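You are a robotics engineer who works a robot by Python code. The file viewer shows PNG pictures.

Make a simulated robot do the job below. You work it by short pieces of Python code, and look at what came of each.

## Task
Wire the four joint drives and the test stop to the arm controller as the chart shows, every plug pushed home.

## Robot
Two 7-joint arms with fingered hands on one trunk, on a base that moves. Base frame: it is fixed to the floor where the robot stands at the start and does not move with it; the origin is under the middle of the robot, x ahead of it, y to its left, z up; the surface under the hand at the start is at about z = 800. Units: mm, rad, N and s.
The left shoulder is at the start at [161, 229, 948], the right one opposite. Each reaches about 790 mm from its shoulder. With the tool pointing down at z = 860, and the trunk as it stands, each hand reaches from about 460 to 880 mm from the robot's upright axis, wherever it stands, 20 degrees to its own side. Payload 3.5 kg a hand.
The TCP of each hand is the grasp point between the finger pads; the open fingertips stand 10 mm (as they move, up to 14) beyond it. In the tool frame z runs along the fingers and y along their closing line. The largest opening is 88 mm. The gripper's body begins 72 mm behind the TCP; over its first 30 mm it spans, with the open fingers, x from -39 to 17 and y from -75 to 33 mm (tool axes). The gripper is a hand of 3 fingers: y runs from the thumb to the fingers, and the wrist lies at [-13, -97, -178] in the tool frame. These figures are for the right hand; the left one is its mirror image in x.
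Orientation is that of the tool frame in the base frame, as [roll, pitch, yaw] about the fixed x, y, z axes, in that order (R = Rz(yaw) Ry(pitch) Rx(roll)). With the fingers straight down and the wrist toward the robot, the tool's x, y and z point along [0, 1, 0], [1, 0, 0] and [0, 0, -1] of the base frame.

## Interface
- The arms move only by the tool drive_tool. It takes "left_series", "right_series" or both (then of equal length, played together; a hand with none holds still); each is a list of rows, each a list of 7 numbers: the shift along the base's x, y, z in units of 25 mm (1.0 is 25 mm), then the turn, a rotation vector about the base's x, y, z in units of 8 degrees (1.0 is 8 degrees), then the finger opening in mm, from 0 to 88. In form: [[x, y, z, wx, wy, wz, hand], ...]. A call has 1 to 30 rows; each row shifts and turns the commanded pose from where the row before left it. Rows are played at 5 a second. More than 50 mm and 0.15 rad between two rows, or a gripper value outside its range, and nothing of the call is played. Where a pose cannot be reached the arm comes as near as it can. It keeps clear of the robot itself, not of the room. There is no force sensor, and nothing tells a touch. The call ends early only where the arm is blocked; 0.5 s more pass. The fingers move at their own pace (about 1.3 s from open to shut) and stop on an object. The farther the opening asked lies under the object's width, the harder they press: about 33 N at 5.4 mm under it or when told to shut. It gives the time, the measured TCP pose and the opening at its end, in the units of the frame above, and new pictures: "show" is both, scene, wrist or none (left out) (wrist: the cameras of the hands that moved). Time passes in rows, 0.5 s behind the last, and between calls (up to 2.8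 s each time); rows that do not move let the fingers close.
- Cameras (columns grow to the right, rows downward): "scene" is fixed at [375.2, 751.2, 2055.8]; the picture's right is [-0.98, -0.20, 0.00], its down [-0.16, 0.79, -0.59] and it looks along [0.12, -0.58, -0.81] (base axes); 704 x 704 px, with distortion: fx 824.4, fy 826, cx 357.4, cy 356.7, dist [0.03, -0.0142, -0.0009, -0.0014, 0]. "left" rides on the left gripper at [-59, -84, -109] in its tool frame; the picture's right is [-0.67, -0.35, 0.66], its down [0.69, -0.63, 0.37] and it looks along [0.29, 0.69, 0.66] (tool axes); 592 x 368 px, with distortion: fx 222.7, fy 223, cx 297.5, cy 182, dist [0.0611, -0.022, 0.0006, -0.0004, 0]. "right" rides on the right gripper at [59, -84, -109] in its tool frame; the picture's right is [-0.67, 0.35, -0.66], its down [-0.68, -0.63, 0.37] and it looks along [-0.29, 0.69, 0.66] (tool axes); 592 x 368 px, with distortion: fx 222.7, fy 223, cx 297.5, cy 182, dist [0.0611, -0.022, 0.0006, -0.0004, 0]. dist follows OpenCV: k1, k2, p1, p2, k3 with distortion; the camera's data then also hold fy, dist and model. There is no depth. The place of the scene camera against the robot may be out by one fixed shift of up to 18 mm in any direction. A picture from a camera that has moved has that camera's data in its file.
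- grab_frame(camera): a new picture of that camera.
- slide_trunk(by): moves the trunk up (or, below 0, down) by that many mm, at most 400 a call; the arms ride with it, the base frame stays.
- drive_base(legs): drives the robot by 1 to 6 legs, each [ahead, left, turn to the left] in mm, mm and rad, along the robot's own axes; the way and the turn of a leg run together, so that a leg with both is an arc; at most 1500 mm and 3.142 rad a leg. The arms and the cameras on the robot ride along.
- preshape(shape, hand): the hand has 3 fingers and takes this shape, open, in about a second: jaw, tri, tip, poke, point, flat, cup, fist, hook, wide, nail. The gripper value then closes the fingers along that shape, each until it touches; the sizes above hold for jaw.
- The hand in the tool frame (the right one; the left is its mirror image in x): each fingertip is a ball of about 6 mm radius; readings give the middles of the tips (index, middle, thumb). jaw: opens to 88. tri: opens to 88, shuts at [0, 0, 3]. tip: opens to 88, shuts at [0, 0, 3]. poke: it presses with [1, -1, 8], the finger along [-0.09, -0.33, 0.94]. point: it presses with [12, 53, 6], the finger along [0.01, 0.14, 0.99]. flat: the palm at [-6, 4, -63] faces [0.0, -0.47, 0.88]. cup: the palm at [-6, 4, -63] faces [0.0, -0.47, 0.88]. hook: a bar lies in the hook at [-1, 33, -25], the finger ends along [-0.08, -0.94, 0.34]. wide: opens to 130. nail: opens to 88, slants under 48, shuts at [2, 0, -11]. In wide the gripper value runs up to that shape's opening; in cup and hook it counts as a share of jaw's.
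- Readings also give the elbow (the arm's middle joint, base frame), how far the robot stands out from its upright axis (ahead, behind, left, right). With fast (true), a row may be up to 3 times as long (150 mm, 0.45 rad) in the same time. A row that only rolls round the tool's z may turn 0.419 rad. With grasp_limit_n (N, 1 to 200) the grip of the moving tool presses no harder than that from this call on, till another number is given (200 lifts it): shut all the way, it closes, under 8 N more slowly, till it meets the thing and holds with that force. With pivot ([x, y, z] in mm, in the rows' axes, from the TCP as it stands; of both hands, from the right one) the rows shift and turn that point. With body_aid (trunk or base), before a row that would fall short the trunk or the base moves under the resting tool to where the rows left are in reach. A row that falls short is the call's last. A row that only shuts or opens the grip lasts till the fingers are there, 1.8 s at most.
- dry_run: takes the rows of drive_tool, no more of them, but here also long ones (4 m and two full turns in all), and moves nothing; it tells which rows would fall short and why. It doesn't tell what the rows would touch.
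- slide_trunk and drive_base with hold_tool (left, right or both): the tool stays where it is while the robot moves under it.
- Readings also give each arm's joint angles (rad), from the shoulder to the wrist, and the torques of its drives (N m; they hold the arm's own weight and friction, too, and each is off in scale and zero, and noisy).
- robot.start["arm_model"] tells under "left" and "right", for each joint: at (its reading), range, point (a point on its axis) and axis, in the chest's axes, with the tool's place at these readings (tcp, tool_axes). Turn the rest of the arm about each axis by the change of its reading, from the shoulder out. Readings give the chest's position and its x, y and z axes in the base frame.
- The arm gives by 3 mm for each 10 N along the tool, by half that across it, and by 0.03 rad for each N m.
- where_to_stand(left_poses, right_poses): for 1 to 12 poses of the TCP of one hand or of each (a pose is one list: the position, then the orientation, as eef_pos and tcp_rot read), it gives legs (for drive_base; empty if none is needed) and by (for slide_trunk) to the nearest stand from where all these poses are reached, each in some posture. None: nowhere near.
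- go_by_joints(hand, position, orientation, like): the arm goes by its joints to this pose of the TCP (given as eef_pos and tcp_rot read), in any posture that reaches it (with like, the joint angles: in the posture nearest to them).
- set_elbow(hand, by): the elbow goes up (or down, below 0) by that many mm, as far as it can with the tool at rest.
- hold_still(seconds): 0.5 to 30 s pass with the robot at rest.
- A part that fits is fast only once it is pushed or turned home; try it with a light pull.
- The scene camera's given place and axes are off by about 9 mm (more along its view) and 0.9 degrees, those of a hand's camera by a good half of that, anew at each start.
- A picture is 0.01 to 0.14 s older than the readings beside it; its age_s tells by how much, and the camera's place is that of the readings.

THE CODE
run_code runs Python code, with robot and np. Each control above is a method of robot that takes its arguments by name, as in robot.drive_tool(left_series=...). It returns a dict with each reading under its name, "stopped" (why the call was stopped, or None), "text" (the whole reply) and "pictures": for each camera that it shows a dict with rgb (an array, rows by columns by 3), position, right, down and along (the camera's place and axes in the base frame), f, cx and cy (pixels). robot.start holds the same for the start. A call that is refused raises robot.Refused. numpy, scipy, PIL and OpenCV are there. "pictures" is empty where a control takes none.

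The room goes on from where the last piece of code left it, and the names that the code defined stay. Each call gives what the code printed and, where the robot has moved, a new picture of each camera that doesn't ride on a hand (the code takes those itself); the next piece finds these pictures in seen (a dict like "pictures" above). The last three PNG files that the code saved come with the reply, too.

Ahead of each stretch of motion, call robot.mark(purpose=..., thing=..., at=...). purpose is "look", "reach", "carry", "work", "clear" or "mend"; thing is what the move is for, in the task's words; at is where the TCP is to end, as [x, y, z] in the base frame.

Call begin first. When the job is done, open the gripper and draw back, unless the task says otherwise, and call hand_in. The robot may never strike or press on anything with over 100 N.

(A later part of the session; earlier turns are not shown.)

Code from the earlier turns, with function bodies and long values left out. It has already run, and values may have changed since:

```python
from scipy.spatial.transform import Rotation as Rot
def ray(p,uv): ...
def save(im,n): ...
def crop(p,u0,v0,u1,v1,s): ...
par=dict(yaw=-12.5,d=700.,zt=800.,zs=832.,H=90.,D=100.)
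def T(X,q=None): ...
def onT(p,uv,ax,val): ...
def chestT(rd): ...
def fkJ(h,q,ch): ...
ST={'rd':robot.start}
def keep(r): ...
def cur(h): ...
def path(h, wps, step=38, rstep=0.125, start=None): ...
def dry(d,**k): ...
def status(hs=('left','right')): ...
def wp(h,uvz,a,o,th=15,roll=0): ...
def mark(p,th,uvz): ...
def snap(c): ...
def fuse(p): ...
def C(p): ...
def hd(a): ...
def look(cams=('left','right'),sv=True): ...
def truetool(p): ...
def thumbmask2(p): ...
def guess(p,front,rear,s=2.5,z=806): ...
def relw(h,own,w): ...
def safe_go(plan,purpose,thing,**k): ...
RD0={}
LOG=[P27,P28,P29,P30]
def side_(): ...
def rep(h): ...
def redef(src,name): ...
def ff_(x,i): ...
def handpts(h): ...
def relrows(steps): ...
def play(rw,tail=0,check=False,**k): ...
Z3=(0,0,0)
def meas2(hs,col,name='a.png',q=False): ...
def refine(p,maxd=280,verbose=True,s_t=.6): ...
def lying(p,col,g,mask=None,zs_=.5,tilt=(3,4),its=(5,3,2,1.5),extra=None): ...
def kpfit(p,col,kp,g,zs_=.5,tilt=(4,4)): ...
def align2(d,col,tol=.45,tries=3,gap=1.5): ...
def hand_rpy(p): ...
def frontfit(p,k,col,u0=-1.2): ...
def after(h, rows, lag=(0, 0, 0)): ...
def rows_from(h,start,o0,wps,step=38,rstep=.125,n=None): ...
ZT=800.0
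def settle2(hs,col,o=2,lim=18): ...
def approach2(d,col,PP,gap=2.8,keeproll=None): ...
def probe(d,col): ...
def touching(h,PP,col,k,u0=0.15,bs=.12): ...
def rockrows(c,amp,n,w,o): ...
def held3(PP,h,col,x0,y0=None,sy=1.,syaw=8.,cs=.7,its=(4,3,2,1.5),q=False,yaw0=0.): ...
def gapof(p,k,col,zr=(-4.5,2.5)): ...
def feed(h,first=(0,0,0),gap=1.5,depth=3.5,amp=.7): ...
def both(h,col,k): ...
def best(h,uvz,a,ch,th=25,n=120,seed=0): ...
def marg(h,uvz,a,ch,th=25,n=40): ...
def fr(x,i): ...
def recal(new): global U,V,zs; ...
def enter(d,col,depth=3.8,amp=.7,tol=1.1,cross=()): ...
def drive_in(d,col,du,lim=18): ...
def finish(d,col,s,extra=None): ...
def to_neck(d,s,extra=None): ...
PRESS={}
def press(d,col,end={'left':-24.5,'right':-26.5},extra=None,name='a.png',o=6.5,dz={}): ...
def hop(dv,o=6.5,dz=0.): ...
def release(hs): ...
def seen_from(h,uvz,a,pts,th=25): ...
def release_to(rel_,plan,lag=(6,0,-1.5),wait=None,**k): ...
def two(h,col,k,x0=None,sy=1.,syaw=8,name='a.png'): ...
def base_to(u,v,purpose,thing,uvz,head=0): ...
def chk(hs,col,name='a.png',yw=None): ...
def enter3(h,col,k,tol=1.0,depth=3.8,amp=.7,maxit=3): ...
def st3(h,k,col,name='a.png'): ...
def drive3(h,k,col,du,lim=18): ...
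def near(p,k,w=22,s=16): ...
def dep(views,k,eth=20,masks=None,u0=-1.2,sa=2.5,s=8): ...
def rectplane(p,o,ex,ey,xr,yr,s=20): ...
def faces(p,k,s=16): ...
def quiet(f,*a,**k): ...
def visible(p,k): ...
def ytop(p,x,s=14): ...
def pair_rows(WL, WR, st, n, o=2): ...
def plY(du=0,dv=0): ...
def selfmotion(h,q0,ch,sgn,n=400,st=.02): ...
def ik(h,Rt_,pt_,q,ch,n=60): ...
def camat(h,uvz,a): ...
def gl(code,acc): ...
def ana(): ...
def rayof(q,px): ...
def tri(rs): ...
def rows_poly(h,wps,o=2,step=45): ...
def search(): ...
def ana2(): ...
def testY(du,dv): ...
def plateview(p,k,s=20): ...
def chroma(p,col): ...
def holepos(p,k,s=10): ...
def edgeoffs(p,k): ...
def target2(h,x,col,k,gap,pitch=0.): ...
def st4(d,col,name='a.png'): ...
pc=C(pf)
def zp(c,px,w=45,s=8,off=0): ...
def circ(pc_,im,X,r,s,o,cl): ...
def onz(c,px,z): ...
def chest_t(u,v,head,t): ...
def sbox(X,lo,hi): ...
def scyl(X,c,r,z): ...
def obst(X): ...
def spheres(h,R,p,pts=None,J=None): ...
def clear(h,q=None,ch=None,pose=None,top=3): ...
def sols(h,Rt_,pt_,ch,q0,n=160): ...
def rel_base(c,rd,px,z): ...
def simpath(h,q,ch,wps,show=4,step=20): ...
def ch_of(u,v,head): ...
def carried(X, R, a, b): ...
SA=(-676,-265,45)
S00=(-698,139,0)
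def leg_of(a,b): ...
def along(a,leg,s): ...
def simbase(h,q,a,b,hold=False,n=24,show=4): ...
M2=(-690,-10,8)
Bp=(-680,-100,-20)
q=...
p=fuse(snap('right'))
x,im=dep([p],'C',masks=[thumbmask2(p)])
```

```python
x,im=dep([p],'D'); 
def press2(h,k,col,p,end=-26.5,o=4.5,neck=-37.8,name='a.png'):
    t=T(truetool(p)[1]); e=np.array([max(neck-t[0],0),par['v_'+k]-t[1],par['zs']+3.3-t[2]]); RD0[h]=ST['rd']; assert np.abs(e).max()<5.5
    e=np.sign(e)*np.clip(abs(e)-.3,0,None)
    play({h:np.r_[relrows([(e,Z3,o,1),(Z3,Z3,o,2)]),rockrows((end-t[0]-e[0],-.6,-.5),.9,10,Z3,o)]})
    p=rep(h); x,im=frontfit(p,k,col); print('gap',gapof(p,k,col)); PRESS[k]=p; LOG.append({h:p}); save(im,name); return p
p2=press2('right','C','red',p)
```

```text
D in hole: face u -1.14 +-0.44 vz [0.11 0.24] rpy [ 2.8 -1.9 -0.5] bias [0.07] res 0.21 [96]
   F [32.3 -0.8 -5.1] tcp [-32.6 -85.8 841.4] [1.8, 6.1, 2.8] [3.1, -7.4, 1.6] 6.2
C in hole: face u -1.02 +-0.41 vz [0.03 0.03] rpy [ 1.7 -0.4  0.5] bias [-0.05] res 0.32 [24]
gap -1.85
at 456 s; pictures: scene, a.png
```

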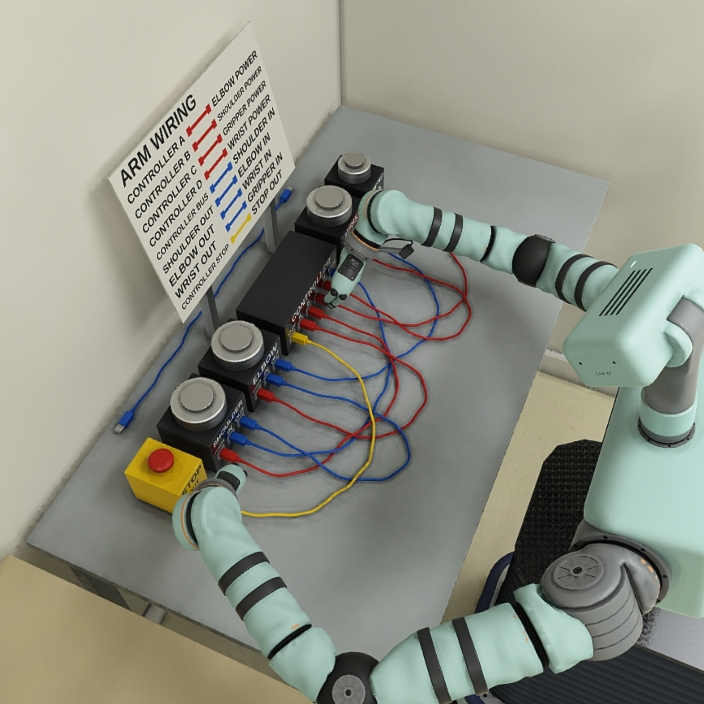

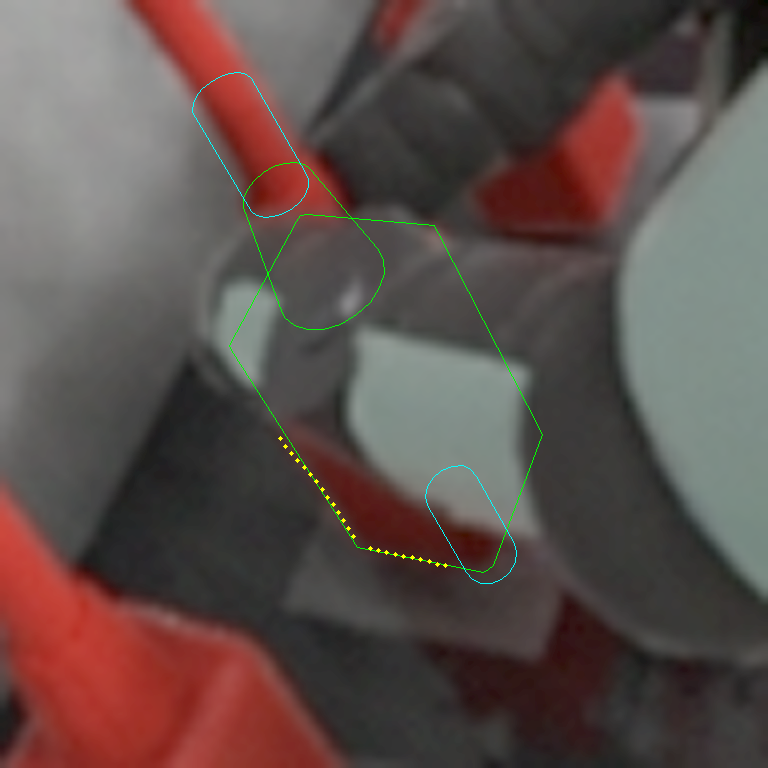

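```python
mark('clear','plug in controller C',(-80,-100,955))
plan={'right':[wp('right',(-62,-88,900),hd(-5),24,22),wp('right',(-80,-100,955),hd(-25),24,10)],'left':[wp('left',(-80,335,900),hd(0),24,25),wp('left',(-138,239,950),hd(0),24,25)]}
rw=release_to(['right'],plan,lag=(7,0,-1.5)); print({h:len(x) for h,x in rw.items()})
play(rw,check=True); status()
x,y,a=ST['rd']['robot x, y, heading']; S00=(*T([x,y,0])[:2],np.degrees(a)-par['yaw']); print(S00,leg_of(S00,SA))
simbase('right',np.array(ST['rd']['right_joint angles']),S00,SA,show=8); simbase('left',np.array(ST['rd']['left_joint angles']),S00,SA,show=8);
```

```text
{'right': 10, 'left': 10}
left T [-137.2  238.6  947.3] open 22.1 elbow [-361.  569. 1054.] q [ 1.43  1.07 -0.87  1.88  1.87 -1.22 -0.28]
right T [ -80.  -102.9  952.6] open 25.7 elbow [-374. -297. 1010.] q [ 1.2   1.04 -0.41  1.53  2.   -1.69 -0.07]
(np.float64(-697.8337738498923), np.float64(138.4696874286409), np.float64(0.23757555992786017)) [-138.52 -390.69    0.78]
  base [-726.    4.   15.] tcp [-71. -70. 957.]  el [-303. -334. 1010.] d 463.0 [(89.3, 'row', 'itip'), (143.3, 'wbox', 'ttip')]
  base [-719. -134.   30.] tcp [-67. -37. 957.]  el [-223. -351. 1010.] d 463.0 [(87.4, 'row', 'ttip'), (148.0, 'table', 'itip')]
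  base [-676. -265.   45.] tcp [-71.  -3. 957.]  el [-141. -347. 1010.] d 463.0 [(87.3, 'row', 'ttip'), (133.7, 'gcyl', 'elbow')]
   worst [(86.6, 'row', 'ttip')]
  base [-726.    4.   15.] tcp [-215.  244.  951.]  el [-512.  507. 1052.] d 393.0 [(142.2, 'table', 'ttip'), (212.2, 'row', 'itip')]
  base [-719. -134.   30.] tcp [-287.  230.  951.]  el [-641.  408. 1052.] d 393.0 [(142.2, 'table', 'ttip'), (277.8, 'row', 'itip')]
  base [-676. -265.   45.] tcp [-352.  198.  951.]  el [-741.  279. 1052.] d 393.0 [(142.2, 'table', 'ttip'), (339.0, 'row', 'itip')]
   worst [(142.2, 'table', 'ttip')]
at 459 s; pictures: scene
```

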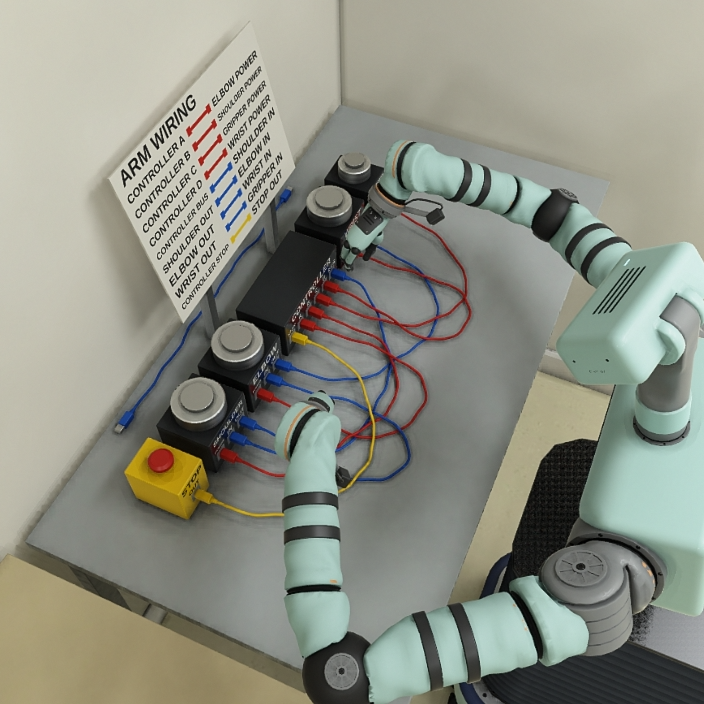

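```python
def stand():
    x,y,a=ST['rd']['robot x, y, heading']; return (*[float(k) for k in T([x,y,0])[:2]],float(np.degrees(a)-par['yaw']))
def drive_to(b,purpose,thing,uvz,**k):
    leg=leg_of(stand(),b); mark(purpose,thing,uvz); r=keep(robot.drive_base(legs=[[float(x) for x in leg]],**k)); print('leg',leg.round(3),'->',np.round(stand(),1)); status(); return r
r=drive_to(SA,'reach','last blue cable (wrist out to gripper in)',(-71,-3,957))
print(r['chest position'],r['chest axes'],r['trunk travel left (down, up)'])
```

```text
leg [-138.51 -390.69    0.78] -> [-673.3 -260.8   46. ]
left T [-352.9  208.   947.2] open 22.1 elbow [-743.  279. 1051.] q [ 1.43  1.07 -0.87  1.88  1.87 -1.22 -0.28]
right T [-68.4  12.4 953.2] open 25.7 elbow [-132. -339. 1010.] q [ 1.2   1.04 -0.41  1.53  2.   -1.69 -0.07]
[-14.1, -228.8, 1063.7] [[0.8167, 0.52, -0.2502], [-0.5374, 0.8433, -0.0013], [0.2103, 0.1356, 0.9682]] [-148.0, 307.0]
at 462 s; pictures: scene
```

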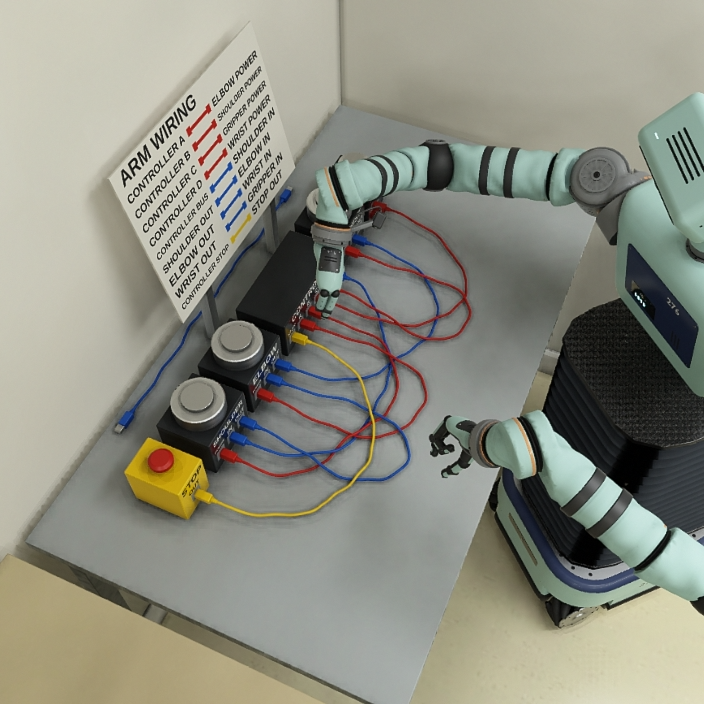

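```python
d=look()
for h in d:
    refine(d[h]); R,t=truetool(d[h]); print(h,'true-reading',(T(t)-T(cur(h)[1])).round(1),np.degrees(Rot.from_matrix(R@cur(h)[0].T).as_rotvec()).round(2))
ch=chestT(ST['rd']); q=np.array(ST['rd']['right_joint angles'])
WA=[wp('right',(35,-200,985),hd(-40),24,0),wp('right',(115,-370,975),hd(-82),24,-18,-1),wp('right',(172,-372,905),hd(-90),24,-20,-1)]
q=simpath('right',q,ch,WA,show=4)
q=simpath('right',q,ch,[wp('right',(193,-341,850),hd(-90),24,-20,-1),wp('right',(197,-339,811.5),hd(-90),24,-20,-1)],show=3)
dry({'right':WA+[wp('right',(193,-341,850),hd(-90),24,-20,-1),wp('right',(199,-339,810),hd(-90),24,-20,-1)]})
```

```text
left no plates
left true-reading [-0.9  1.1 -0.4] [0.06 0.02 0.02]
right refined [0.01 0.47 0.07] [ 0.04 -0.03  0.01] n 66 / 66 ['A', 'CS'] res 0.1 [56, 56, 56, 56, 56]
right true-reading [-0.6 -0.9  0.2] [0.06 0.   0.  ]
   [-48. -36. 966.] [ 1.11  1.19 -0.36  1.62  1.98 -1.63  0.1 ] el [-135. -381. 1021.] d 448.0 e 0 [(82.9, 'row', 'ttip'), (133.2, 'gcyl', 'elbow')]
   [-25. -81. 975.] [ 1.01  1.33 -0.3   1.67  1.97 -1.57  0.26] el [-142. -425. 1037.] d 438.0 e 0 [(82.5, 'row', 'itip'), (127.6, 'wbox', 'ttip')]
   [  -1. -128.  981.] [ 0.88  1.47 -0.23  1.68  1.96 -1.5   0.41] el [-153. -464. 1057.] d 434.0 e 0 [(85.2, 'row', 'ttip'), (93.8, 'wcyl', 'ttip')]
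   [  23. -176.  985.] [ 0.72  1.61 -0.15  1.67  1.97 -1.42  0.53] el [-170. -497. 1082.] d 437.0 e 0 [(64.7, 'wcyl', 'ttip'), (88.6, 'row', 'ttip')]
   [  46. -228.  985.] [ 0.31  1.77  0.09  1.62  2.02 -1.23  0.58] el [-195. -527. 1118.] d 446.0 e 0 [(48.6, 'wcyl', 'ttip'), (67.6, 'chart', 'palm')]
   [  67. -293.  983.] [-0.04  1.61  0.56  1.56  1.95 -1.38  0.71] el [-210. -556. 1077.] d 457.0 e 0 [(45.2, 'chart', 'i1'), (49.8, 'wcyl', 'itip')]
   [  90. -349.  980.] [-0.12  1.53  0.7   1.47  1.91 -1.44  0.81] el [-221. -570. 1057.] d 474.0 e 0 [(45.0, 'gcyl', 'ttip'), (58.8, 'chart', 'i1')]
   [ 120. -370.  973.] [-0.09  1.55  0.62  1.34  1.88 -1.37  0.91] el [-216. -565. 1062.] d 495.0 e 0 [(48.1, 'gcyl', 'ttip'), (77.1, 'gbox', 'ttip')]
   [ 172. -372.  905.] [ 0.24  1.53  0.16  1.13  1.78 -1.13  0.85] el [-193. -536. 1043.] d 526.0 e 0 [(32.1, 'wall', 'i2'), (53.0, 'gbox', 'ttip')]
   worst [(32.1, 'wall', 'i2')]
   [ 190. -344.  862.] [ 0.47  1.41 -0.02  1.03  1.66 -1.1   0.82] el [-177. -505. 1013.] d 539.0 e 0 [(13.7, 'wall', 'i2'), (41.8, 'chart', 'cam')]
   [ 197. -339.  812.] [ 0.52  1.31 -0.07  0.94  1.58 -1.01  0.73] el [-174. -488.  985.] d 550.0 e 0 [(7.1, 'wall', 'i2'), (18.7, 'gcyl', 'wrist')]
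   worst [(7.1, 'wall', 'i2')]
22 rows: every row is in reach
right fingertips at the last pose, as now bent (base frame): [[793.0, -540.0, 807.0], [769.0, -556.0, 844.0], [757.0, -532.0, 808.0]]
at 462 s; pictures: scene, left.png, right.png
```

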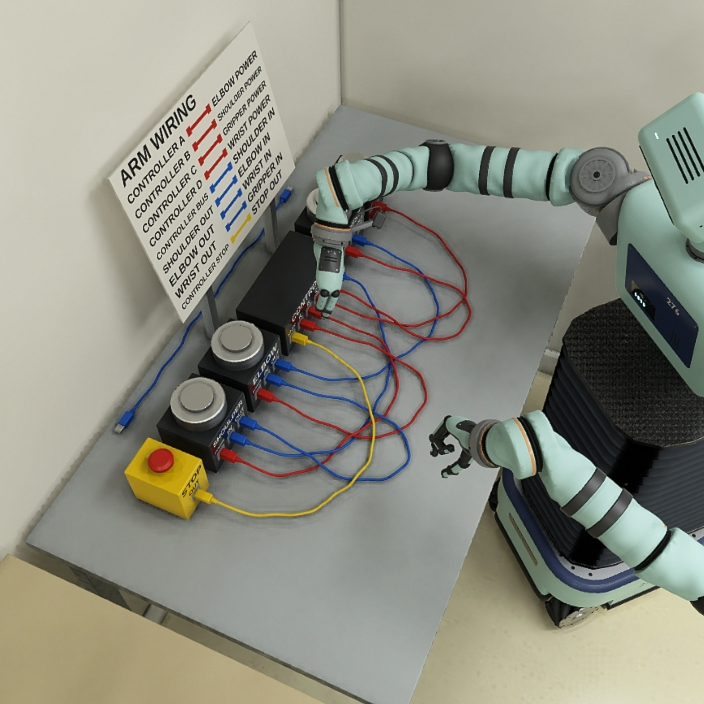

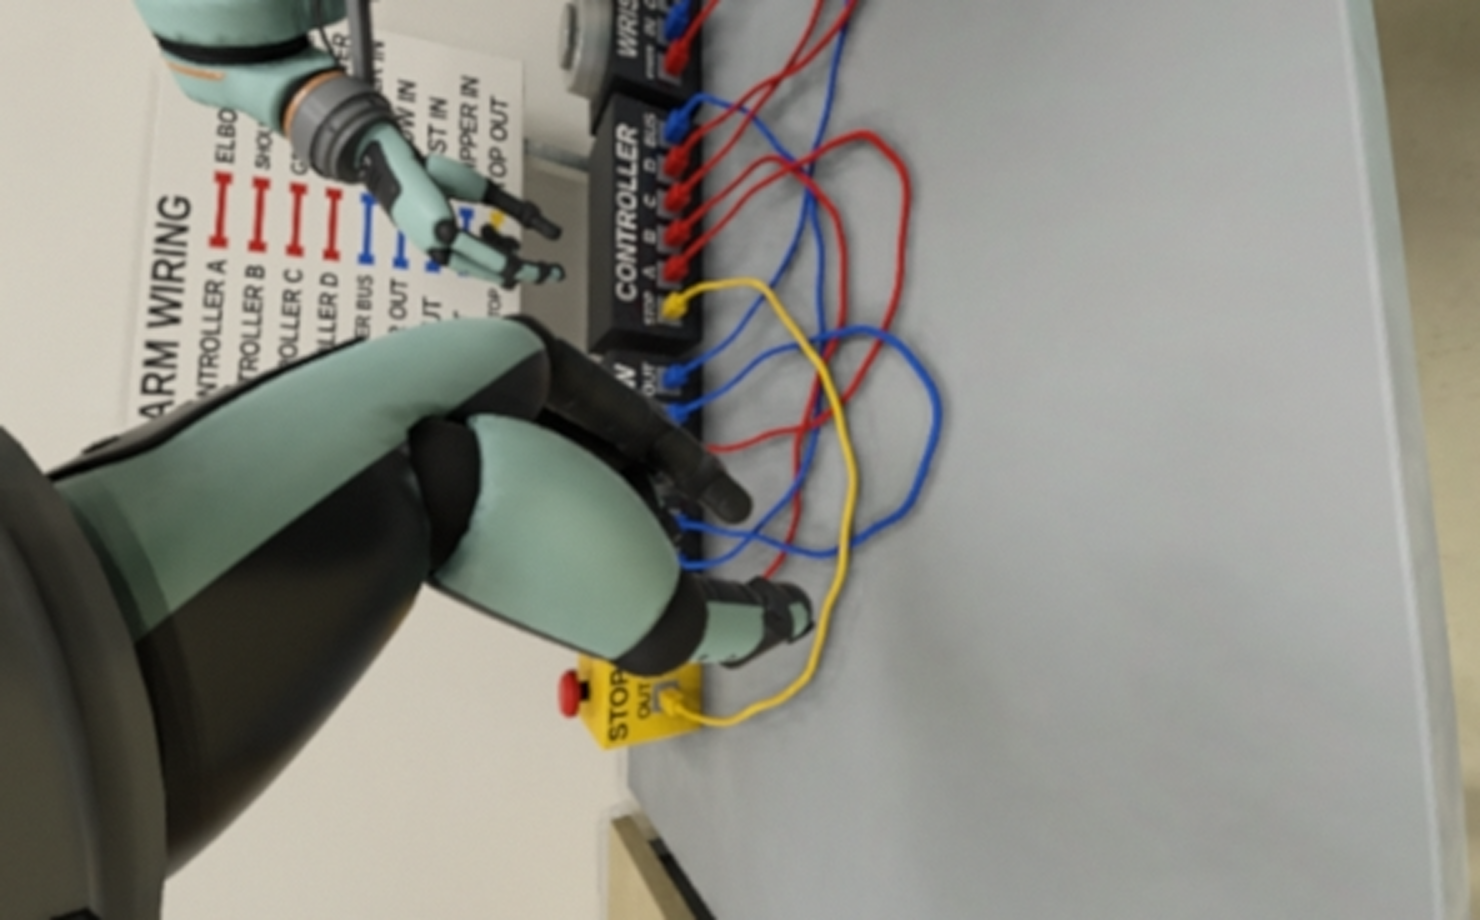

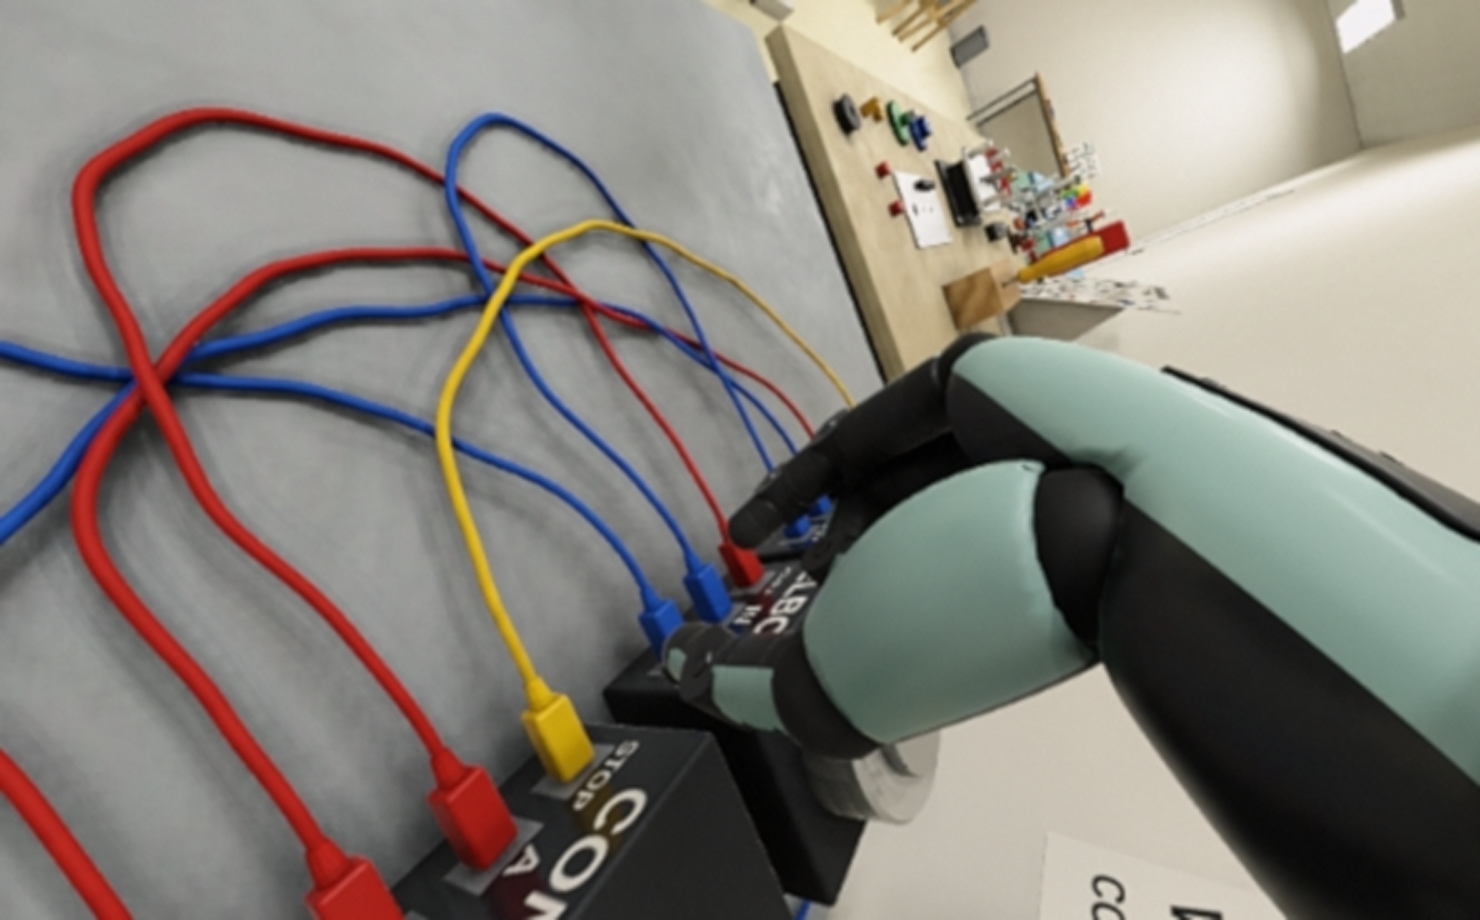

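```python
def ray2(q,px,s):
    dd=ray(q,np.array(px)/s); return T(q['position']),T(q['position']+dd*100)-T(q['position'])
print('chart corner',tri([ray2(C(d['left']),(523,63),2.5),ray2(pc,(590,337),2)]).round(0))
def simq(h,q,ch,wps,step=15):
    R0,p0,_,_=fkJ(h,q,ch); f,L=path(h,wps,step,.05,start=(R0,p0)); n=int(L)+2; p_,r_,o=f(np.linspace(0,1,n)); Q=[]; worst=[]; El=[]
    for i in range(1,n):
        q,e=ik(h,r_[i].as_matrix(),p_[i],q,ch,6); Q.append(q); worst+=clear(h,q,ch,top=1); El.append(T(fkJ(h,q,ch)[2][3]))
    Q=np.array(Q); El=np.array(El); print('q min',Q.min(0).round(2),'max',Q.max(0).round(2),'end',q.round(2),'el z',El[:,2].min().round(0),El[-1].round(0),sorted(worst)[0]); return q
q0=np.array(ST['rd']['right_joint angles'])
E_=wp('right',(172,-372,905),hd(-90),24,-20,-1)
for WA in ([wp('right',(35,-200,985),hd(-40),24,0),wp('right',(115,-370,975),hd(-82),24,-18,-1),E_],
           [wp('right',(45,-200,958),hd(-45),24,0,10),wp('right',(120,-360,950),hd(-85),24,-20,5),E_],
           [wp('right',(45,-190,960),hd(-25),24,-10,10),wp('right',(115,-350,955),hd(-75),24,-22,5),E_],
           [wp('right',(50,-180,960),hd(-60),24,-10,15),wp('right',(120,-350,955),hd(-88),24,-20,8),E_],
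           [wp('right',(60,-180,960),hd(-30),24,-20,0),wp('right',(115,-340,955),hd(-70),24,-25,0),E_]):
    simq('right',q0,ch,WA)
```

```text
chart corner [ 132. -277.  949.]
q min [-0.12  1.07 -0.4   1.13  1.77 -1.68 -0.03] max [ 1.18  1.77  0.7   1.68  2.02 -1.15  0.91] end [ 0.24  1.51  0.18  1.13  1.77 -1.15  0.85] el z 1011.0 [-193. -535. 1040.] (32.1, 'wall', 'i2')
q min [-0.09  1.07 -0.4   1.14  1.65 -1.66 -0.04] max [ 1.17  1.55  0.68  1.78  1.99 -1.19  0.98] end [ 0.27  1.45  0.26  1.14  1.69 -1.24  0.87] el z 1008.0 [-192. -531. 1023.] (18.0, 'wcyl', 'ttip')
q min [-0.15  1.08 -0.39  1.13  1.86 -1.67 -0.06] max [ 1.16  1.6   0.64  1.56  2.18 -1.05  0.83] end [ 0.22  1.59  0.07  1.13  1.86 -1.05  0.83] el z 1009.0 [-194. -537. 1060.] (20.5, 'wcyl', 'ttip')
q min [-0.06  1.05 -0.4   1.14  1.43 -1.66 -0.04] max [ 1.18  1.48  0.66  1.84  1.98 -1.17  1.1 ] end [ 0.29  1.42  0.29  1.14  1.66 -1.27  0.87] el z 1004.0 [-191. -529. 1016.] (19.2, 'wcyl', 'ttip')
q min [-0.15  1.06 -0.4   1.13  2.01 -1.68 -0.05] max [ 1.18  1.73  0.44  1.52  2.36 -0.9   0.77] end [ 0.23  1.71 -0.13  1.13  2.01 -0.9   0.77] el z 1010.0 [-194. -534. 1089.] (8.4, 'chart', 'palm')
at 462 s; pictures: none, as the robot has not moved
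```

```python
WA=[wp('right',(45,-190,968),hd(-52),24,-3,12),wp('right',(120,-355,962),hd(-87),24,-20,6),E_]
simq('right',q0,ch,WA)
r=safe_go({'right':WA},'reach','last blue cable: its right plug')
p=fuse(snap('right')); save(crop(p,0,0,592,368,2.5),'a.png'); ps=snap('scene'); save(crop(ps,230,80,430,250,6),'b.png')
print(clear('right',np.array(ST['rd']['right_joint angles']),chestT(ST['rd'])))
```

```text
q min [-0.06  1.06 -0.4   1.14  1.57 -1.66 -0.04] max [ 1.18  1.56  0.68  1.82  1.98 -1.19  1.05] end [ 0.28  1.43  0.28  1.14  1.67 -1.26  0.87] el z 1009.0 [-192. -530. 1018.] (27.7, 'wcyl', 'ttip')
right T [ 172.7 -374.9  903. ] open 25.7 elbow [-198. -535. 1018.] q [ 0.25  1.41  0.32  1.16  1.65 -1.27  0.88]
  err right [ 0.7 -2.9 -2. ] [ 0.1 -0.1 -0.1]
[(35.2, 'wall', 'i2'), (50.6, 'gbox', 'ttip'), (52.3, 'gcyl', 't2')]
at 467 s; pictures: scene, a.png, b.png
```

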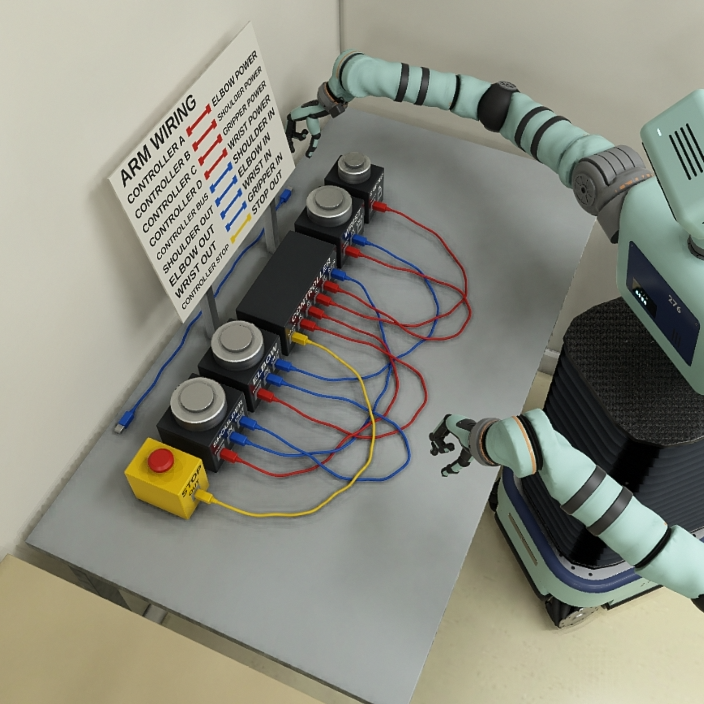

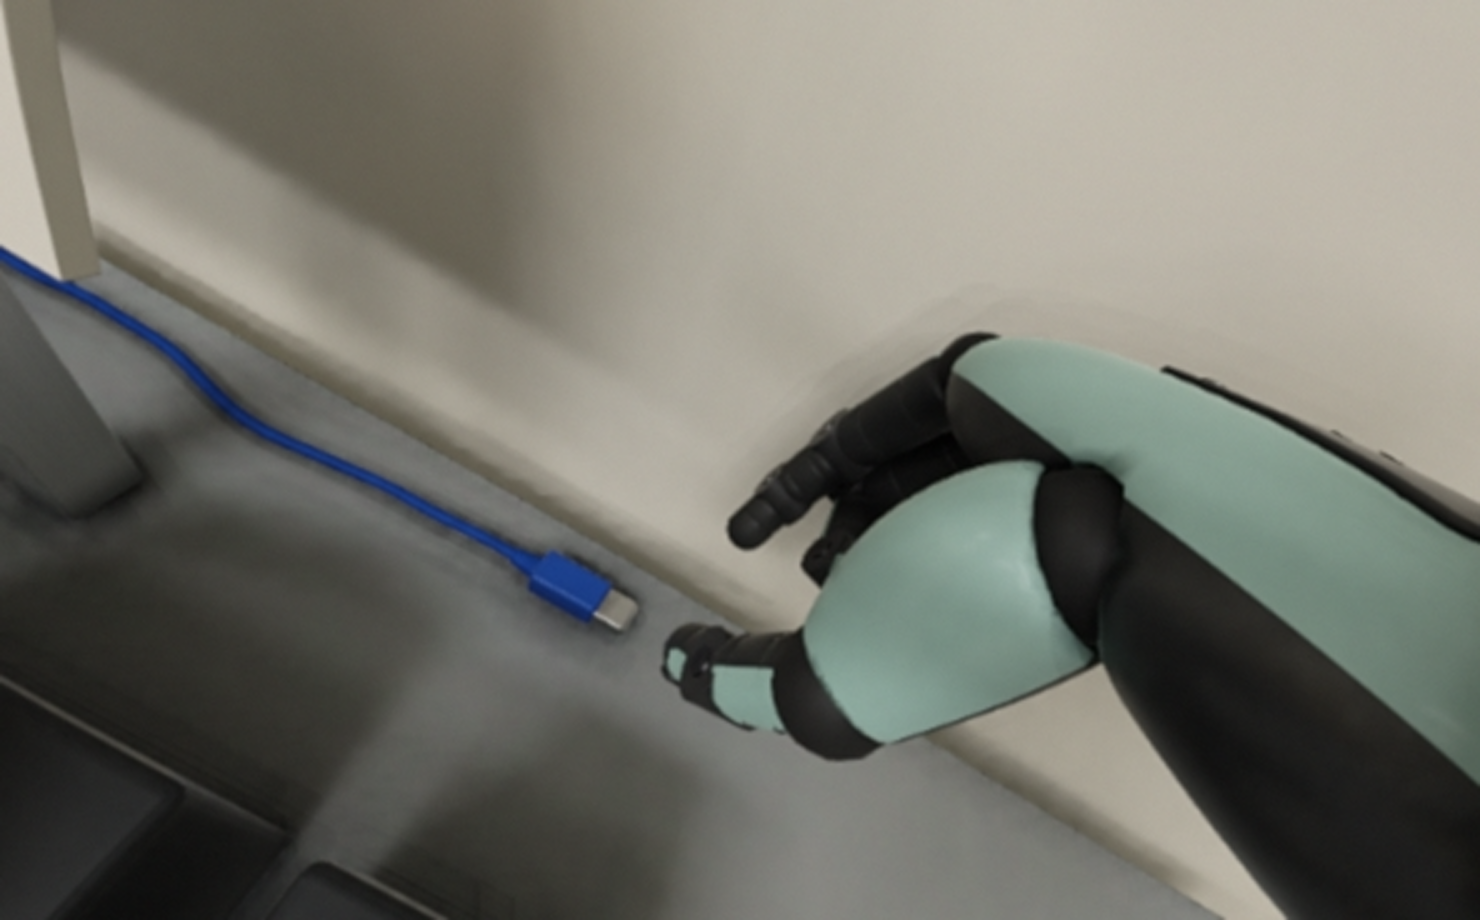

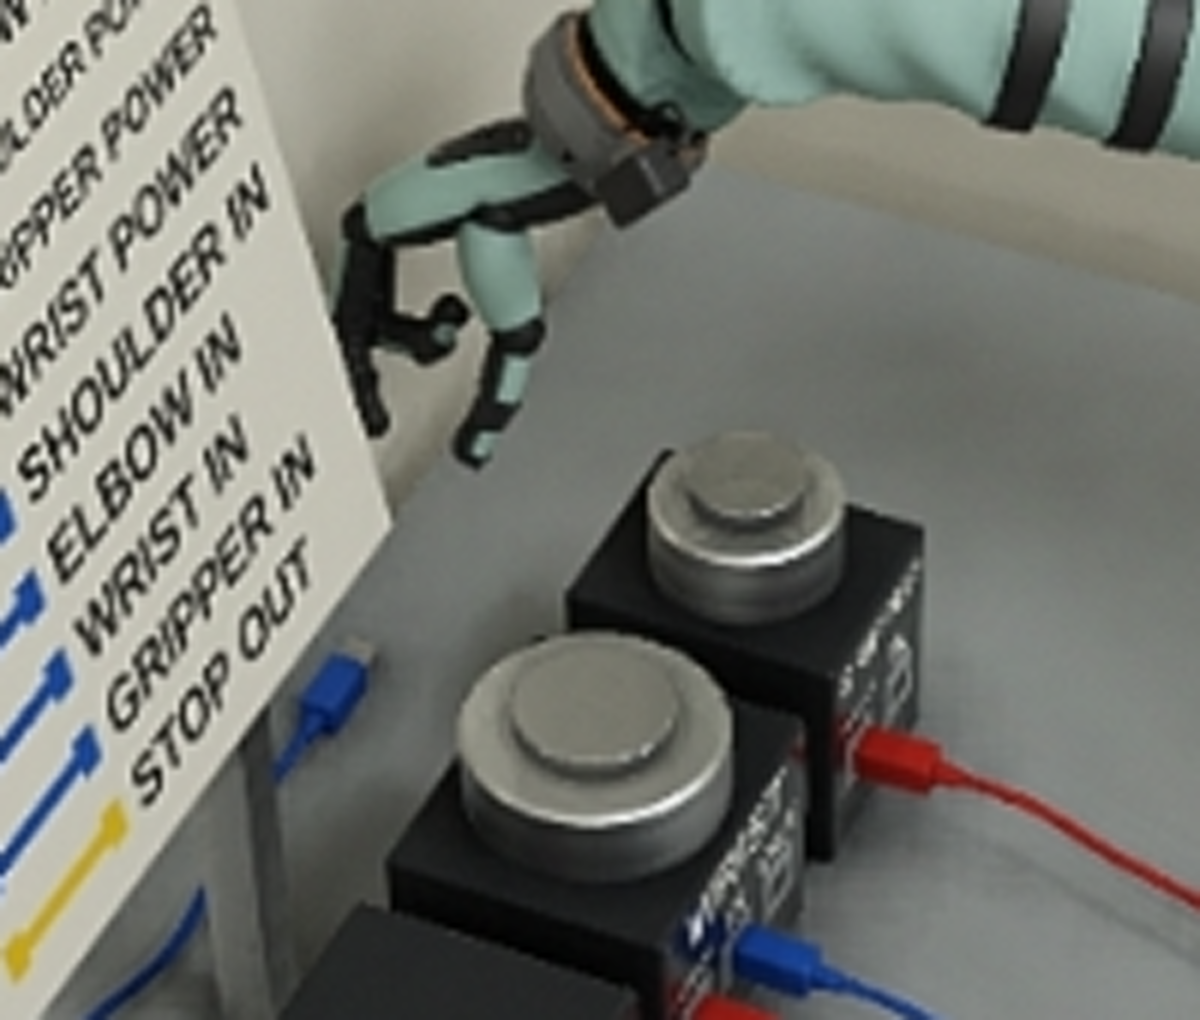

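```python
g=guess(p,(600,598),(545,567),z=809); print(g); x,im=lying(p,'blue',g,tilt=(1,1)); save(im,'a.png'); PA1=p; xl=x.copy()
print('edge',[onT(C(p),np.array(px)/2.5,2,800).round(1) for px in ((300,375),(600,545),(1200,905))],'post',[onT(C(p),np.array(px)/2.5,2,800).round(1) for px in ((145,480),(75,517))])
print('box corners',[onT(C(p),np.array(px)/2.5,2,887).round(1) for px in ((185,792),(322,863))])
def tpose(x,dz=0,du=0,back=13.5,hgt=11.3,th=-20,roll=-1,o=24):
    a=np.radians(x[2]); return wp('right',(x[0]-back*np.cos(a)+du,x[1]-back*np.sin(a),ZT+hgt+dz),hd(x[2]),o,th,roll)
q=np.array(ST['rd']['right_joint angles']); ch=chestT(ST['rd'])
simq('right',q,ch,[tpose(x,38,-6)]); simq('right',q,ch,[tpose(x,38,-6),tpose(x)]); print(clear('right',pose=tpose(x)[1::-1],top=5))
```

```text
(np.float64(194.45001426274723), np.float64(-347.75796676452904), np.float64(-89.64220411145355))
blue lying [ 193.73 -348.29  -89.98    0.03   -0.12   -0.06] sd [0.24 0.23 0.54 0.48 0.82 0.97] res 0.08 62 max u 199.7
edge [array([ 218. , -197.3,  800. ]), array([ 218.4, -335.2,  800. ]), array([ 217.3, -637.2,  800. ])] post [array([ 157.9, -201.1,  800. ]), array([ 139.6, -199.2,  800. ])]
box corners [array([  99.3, -312.8,  887. ]), array([  99.5, -337. ,  887. ])]
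q min [ 0.3   1.29  0.12  1.06  1.5  -1.25  0.85] max [ 0.47  1.39  0.27  1.15  1.62 -1.18  0.88] end [ 0.47  1.29  0.12  1.06  1.5  -1.18  0.85] el z 984.0 [-177. -498.  984.] (16.3, 'wall', 'i2')
q min [ 0.31  1.22  0.09  0.97  1.46 -1.26  0.77] max [ 0.51  1.39  0.26  1.15  1.62 -1.11  0.9 ] end [ 0.51  1.22  0.09  0.97  1.46 -1.11  0.77] el z 967.0 [-177. -485.  967.] (10.3, 'wall', 'i2')
[(10.4, 'wall', 'i2'), (12.6, 'gcyl', 'wrist'), (20.5, 'gbox', 'w7'), (26.3, 'table', 't1'), (27.8, 'chart', 'cam')]
at 467 s; pictures: a.png
```

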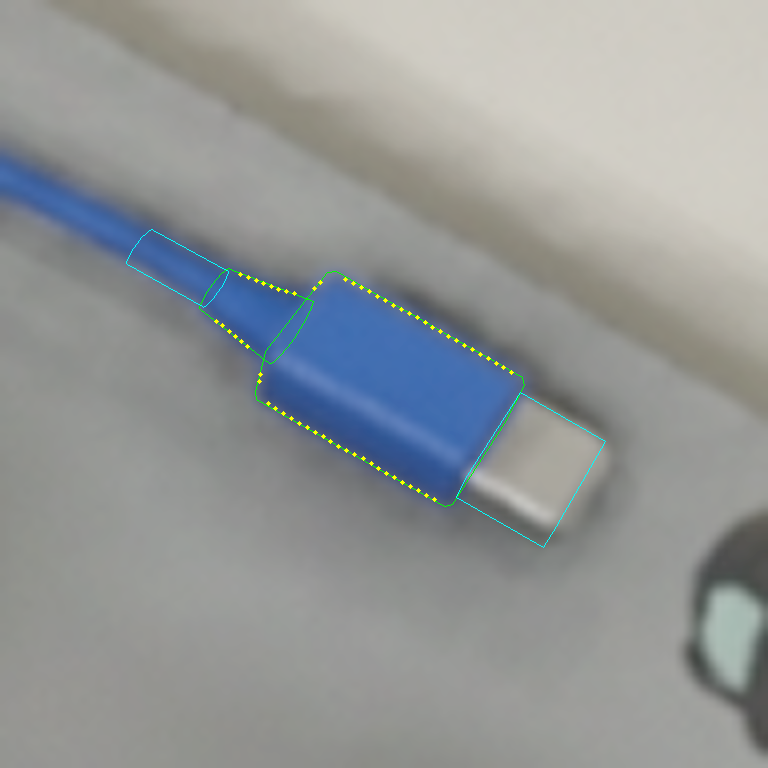

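```python
xl[2]=-89
for th,roll in ((-20,-1),(-20,-3),(-24,-3)):
    qq=simq('right',q,ch,[tpose(xl,36,-5,th=th,roll=roll),tpose(xl,th=th,roll=roll)]); print(th,roll,clear('right',qq,ch,top=4))
w=relw('right',p,tpose(xl,34,-4,th=-22,roll=-2.5))
r=safe_go({'right':[w]},'reach','last blue cable: its right plug',step=16)
p=fuse(snap('right')); save(crop(p,0,0,592,368,2.5),'a.png'); ps=snap('scene'); save(crop(ps,230,80,430,250,6),'b.png')
print(clear('right',np.array(ST['rd']['right_joint angles']),chestT(ST['rd']),top=4))
x,im=lying(p,'blue',xl,tilt=(1,1),mask=thumbmask2(p)); save(im,'c.png')
```

```text
q min [ 0.32  1.22  0.09  0.96  1.47 -1.26  0.74] max [ 0.51  1.39  0.26  1.15  1.62 -1.11  0.89] end [ 0.51  1.22  0.09  0.96  1.47 -1.11  0.74] el z 967.0 [-176. -485.  967.] (10.3, 'wall', 'i2')
-20 -1 [(10.3, 'wall', 'i2'), (15.3, 'gcyl', 'fore'), (21.0, 'gbox', 'w7'), (26.3, 'table', 't1')]
q min [ 0.32  1.22  0.07  0.92  1.5  -1.26  0.73] max [ 0.55  1.39  0.25  1.14  1.63 -1.15  0.88] end [ 0.55  1.22  0.07  0.92  1.5  -1.15  0.73] el z 970.0 [-172. -478.  970.] (8.5, 'wall', 'i2')
-20 -3 [(8.5, 'wall', 'i2'), (17.4, 'gcyl', 'fore'), (25.3, 'gbox', 'w7'), (25.7, 'table', 'i1')]
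q min [ 0.32  1.21  0.12  0.9   1.55 -1.26  0.68] max [ 0.53  1.39  0.26  1.14  1.64 -1.13  0.88] end [ 0.53  1.21  0.12  0.9   1.55 -1.13  0.68] el z 965.0 [-175. -480.  965.] (8.5, 'wall', 'i2')
-24 -3 [(8.5, 'wall', 'i2'), (17.9, 'gcyl', 'fore'), (22.0, 'gbox', 'w7'), (25.2, 'table', 'i1')]
right T [ 188.5 -333.2  845.9] open 25.7 elbow [-176. -495.  984.] q [ 0.48  1.28  0.14  1.03  1.55 -1.2   0.82]
  err right [-1.4  1.1  1.5] [-0.5 -0.1 -0.3]
[(16.8, 'wall', 'i2'), (33.9, 'gcyl', 'w7'), (37.7, 'gbox', 't2'), (38.3, 'table', 'itip')]
blue lying [ 192.87 -348.43  -89.67    0.02   -0.2     0.  ] sd [0.28 0.15 0.54 0.47 0.9  0.95] res 0.1 59 max u 198.9
at 468 s; pictures: scene, a.png, b.png, c.png
```

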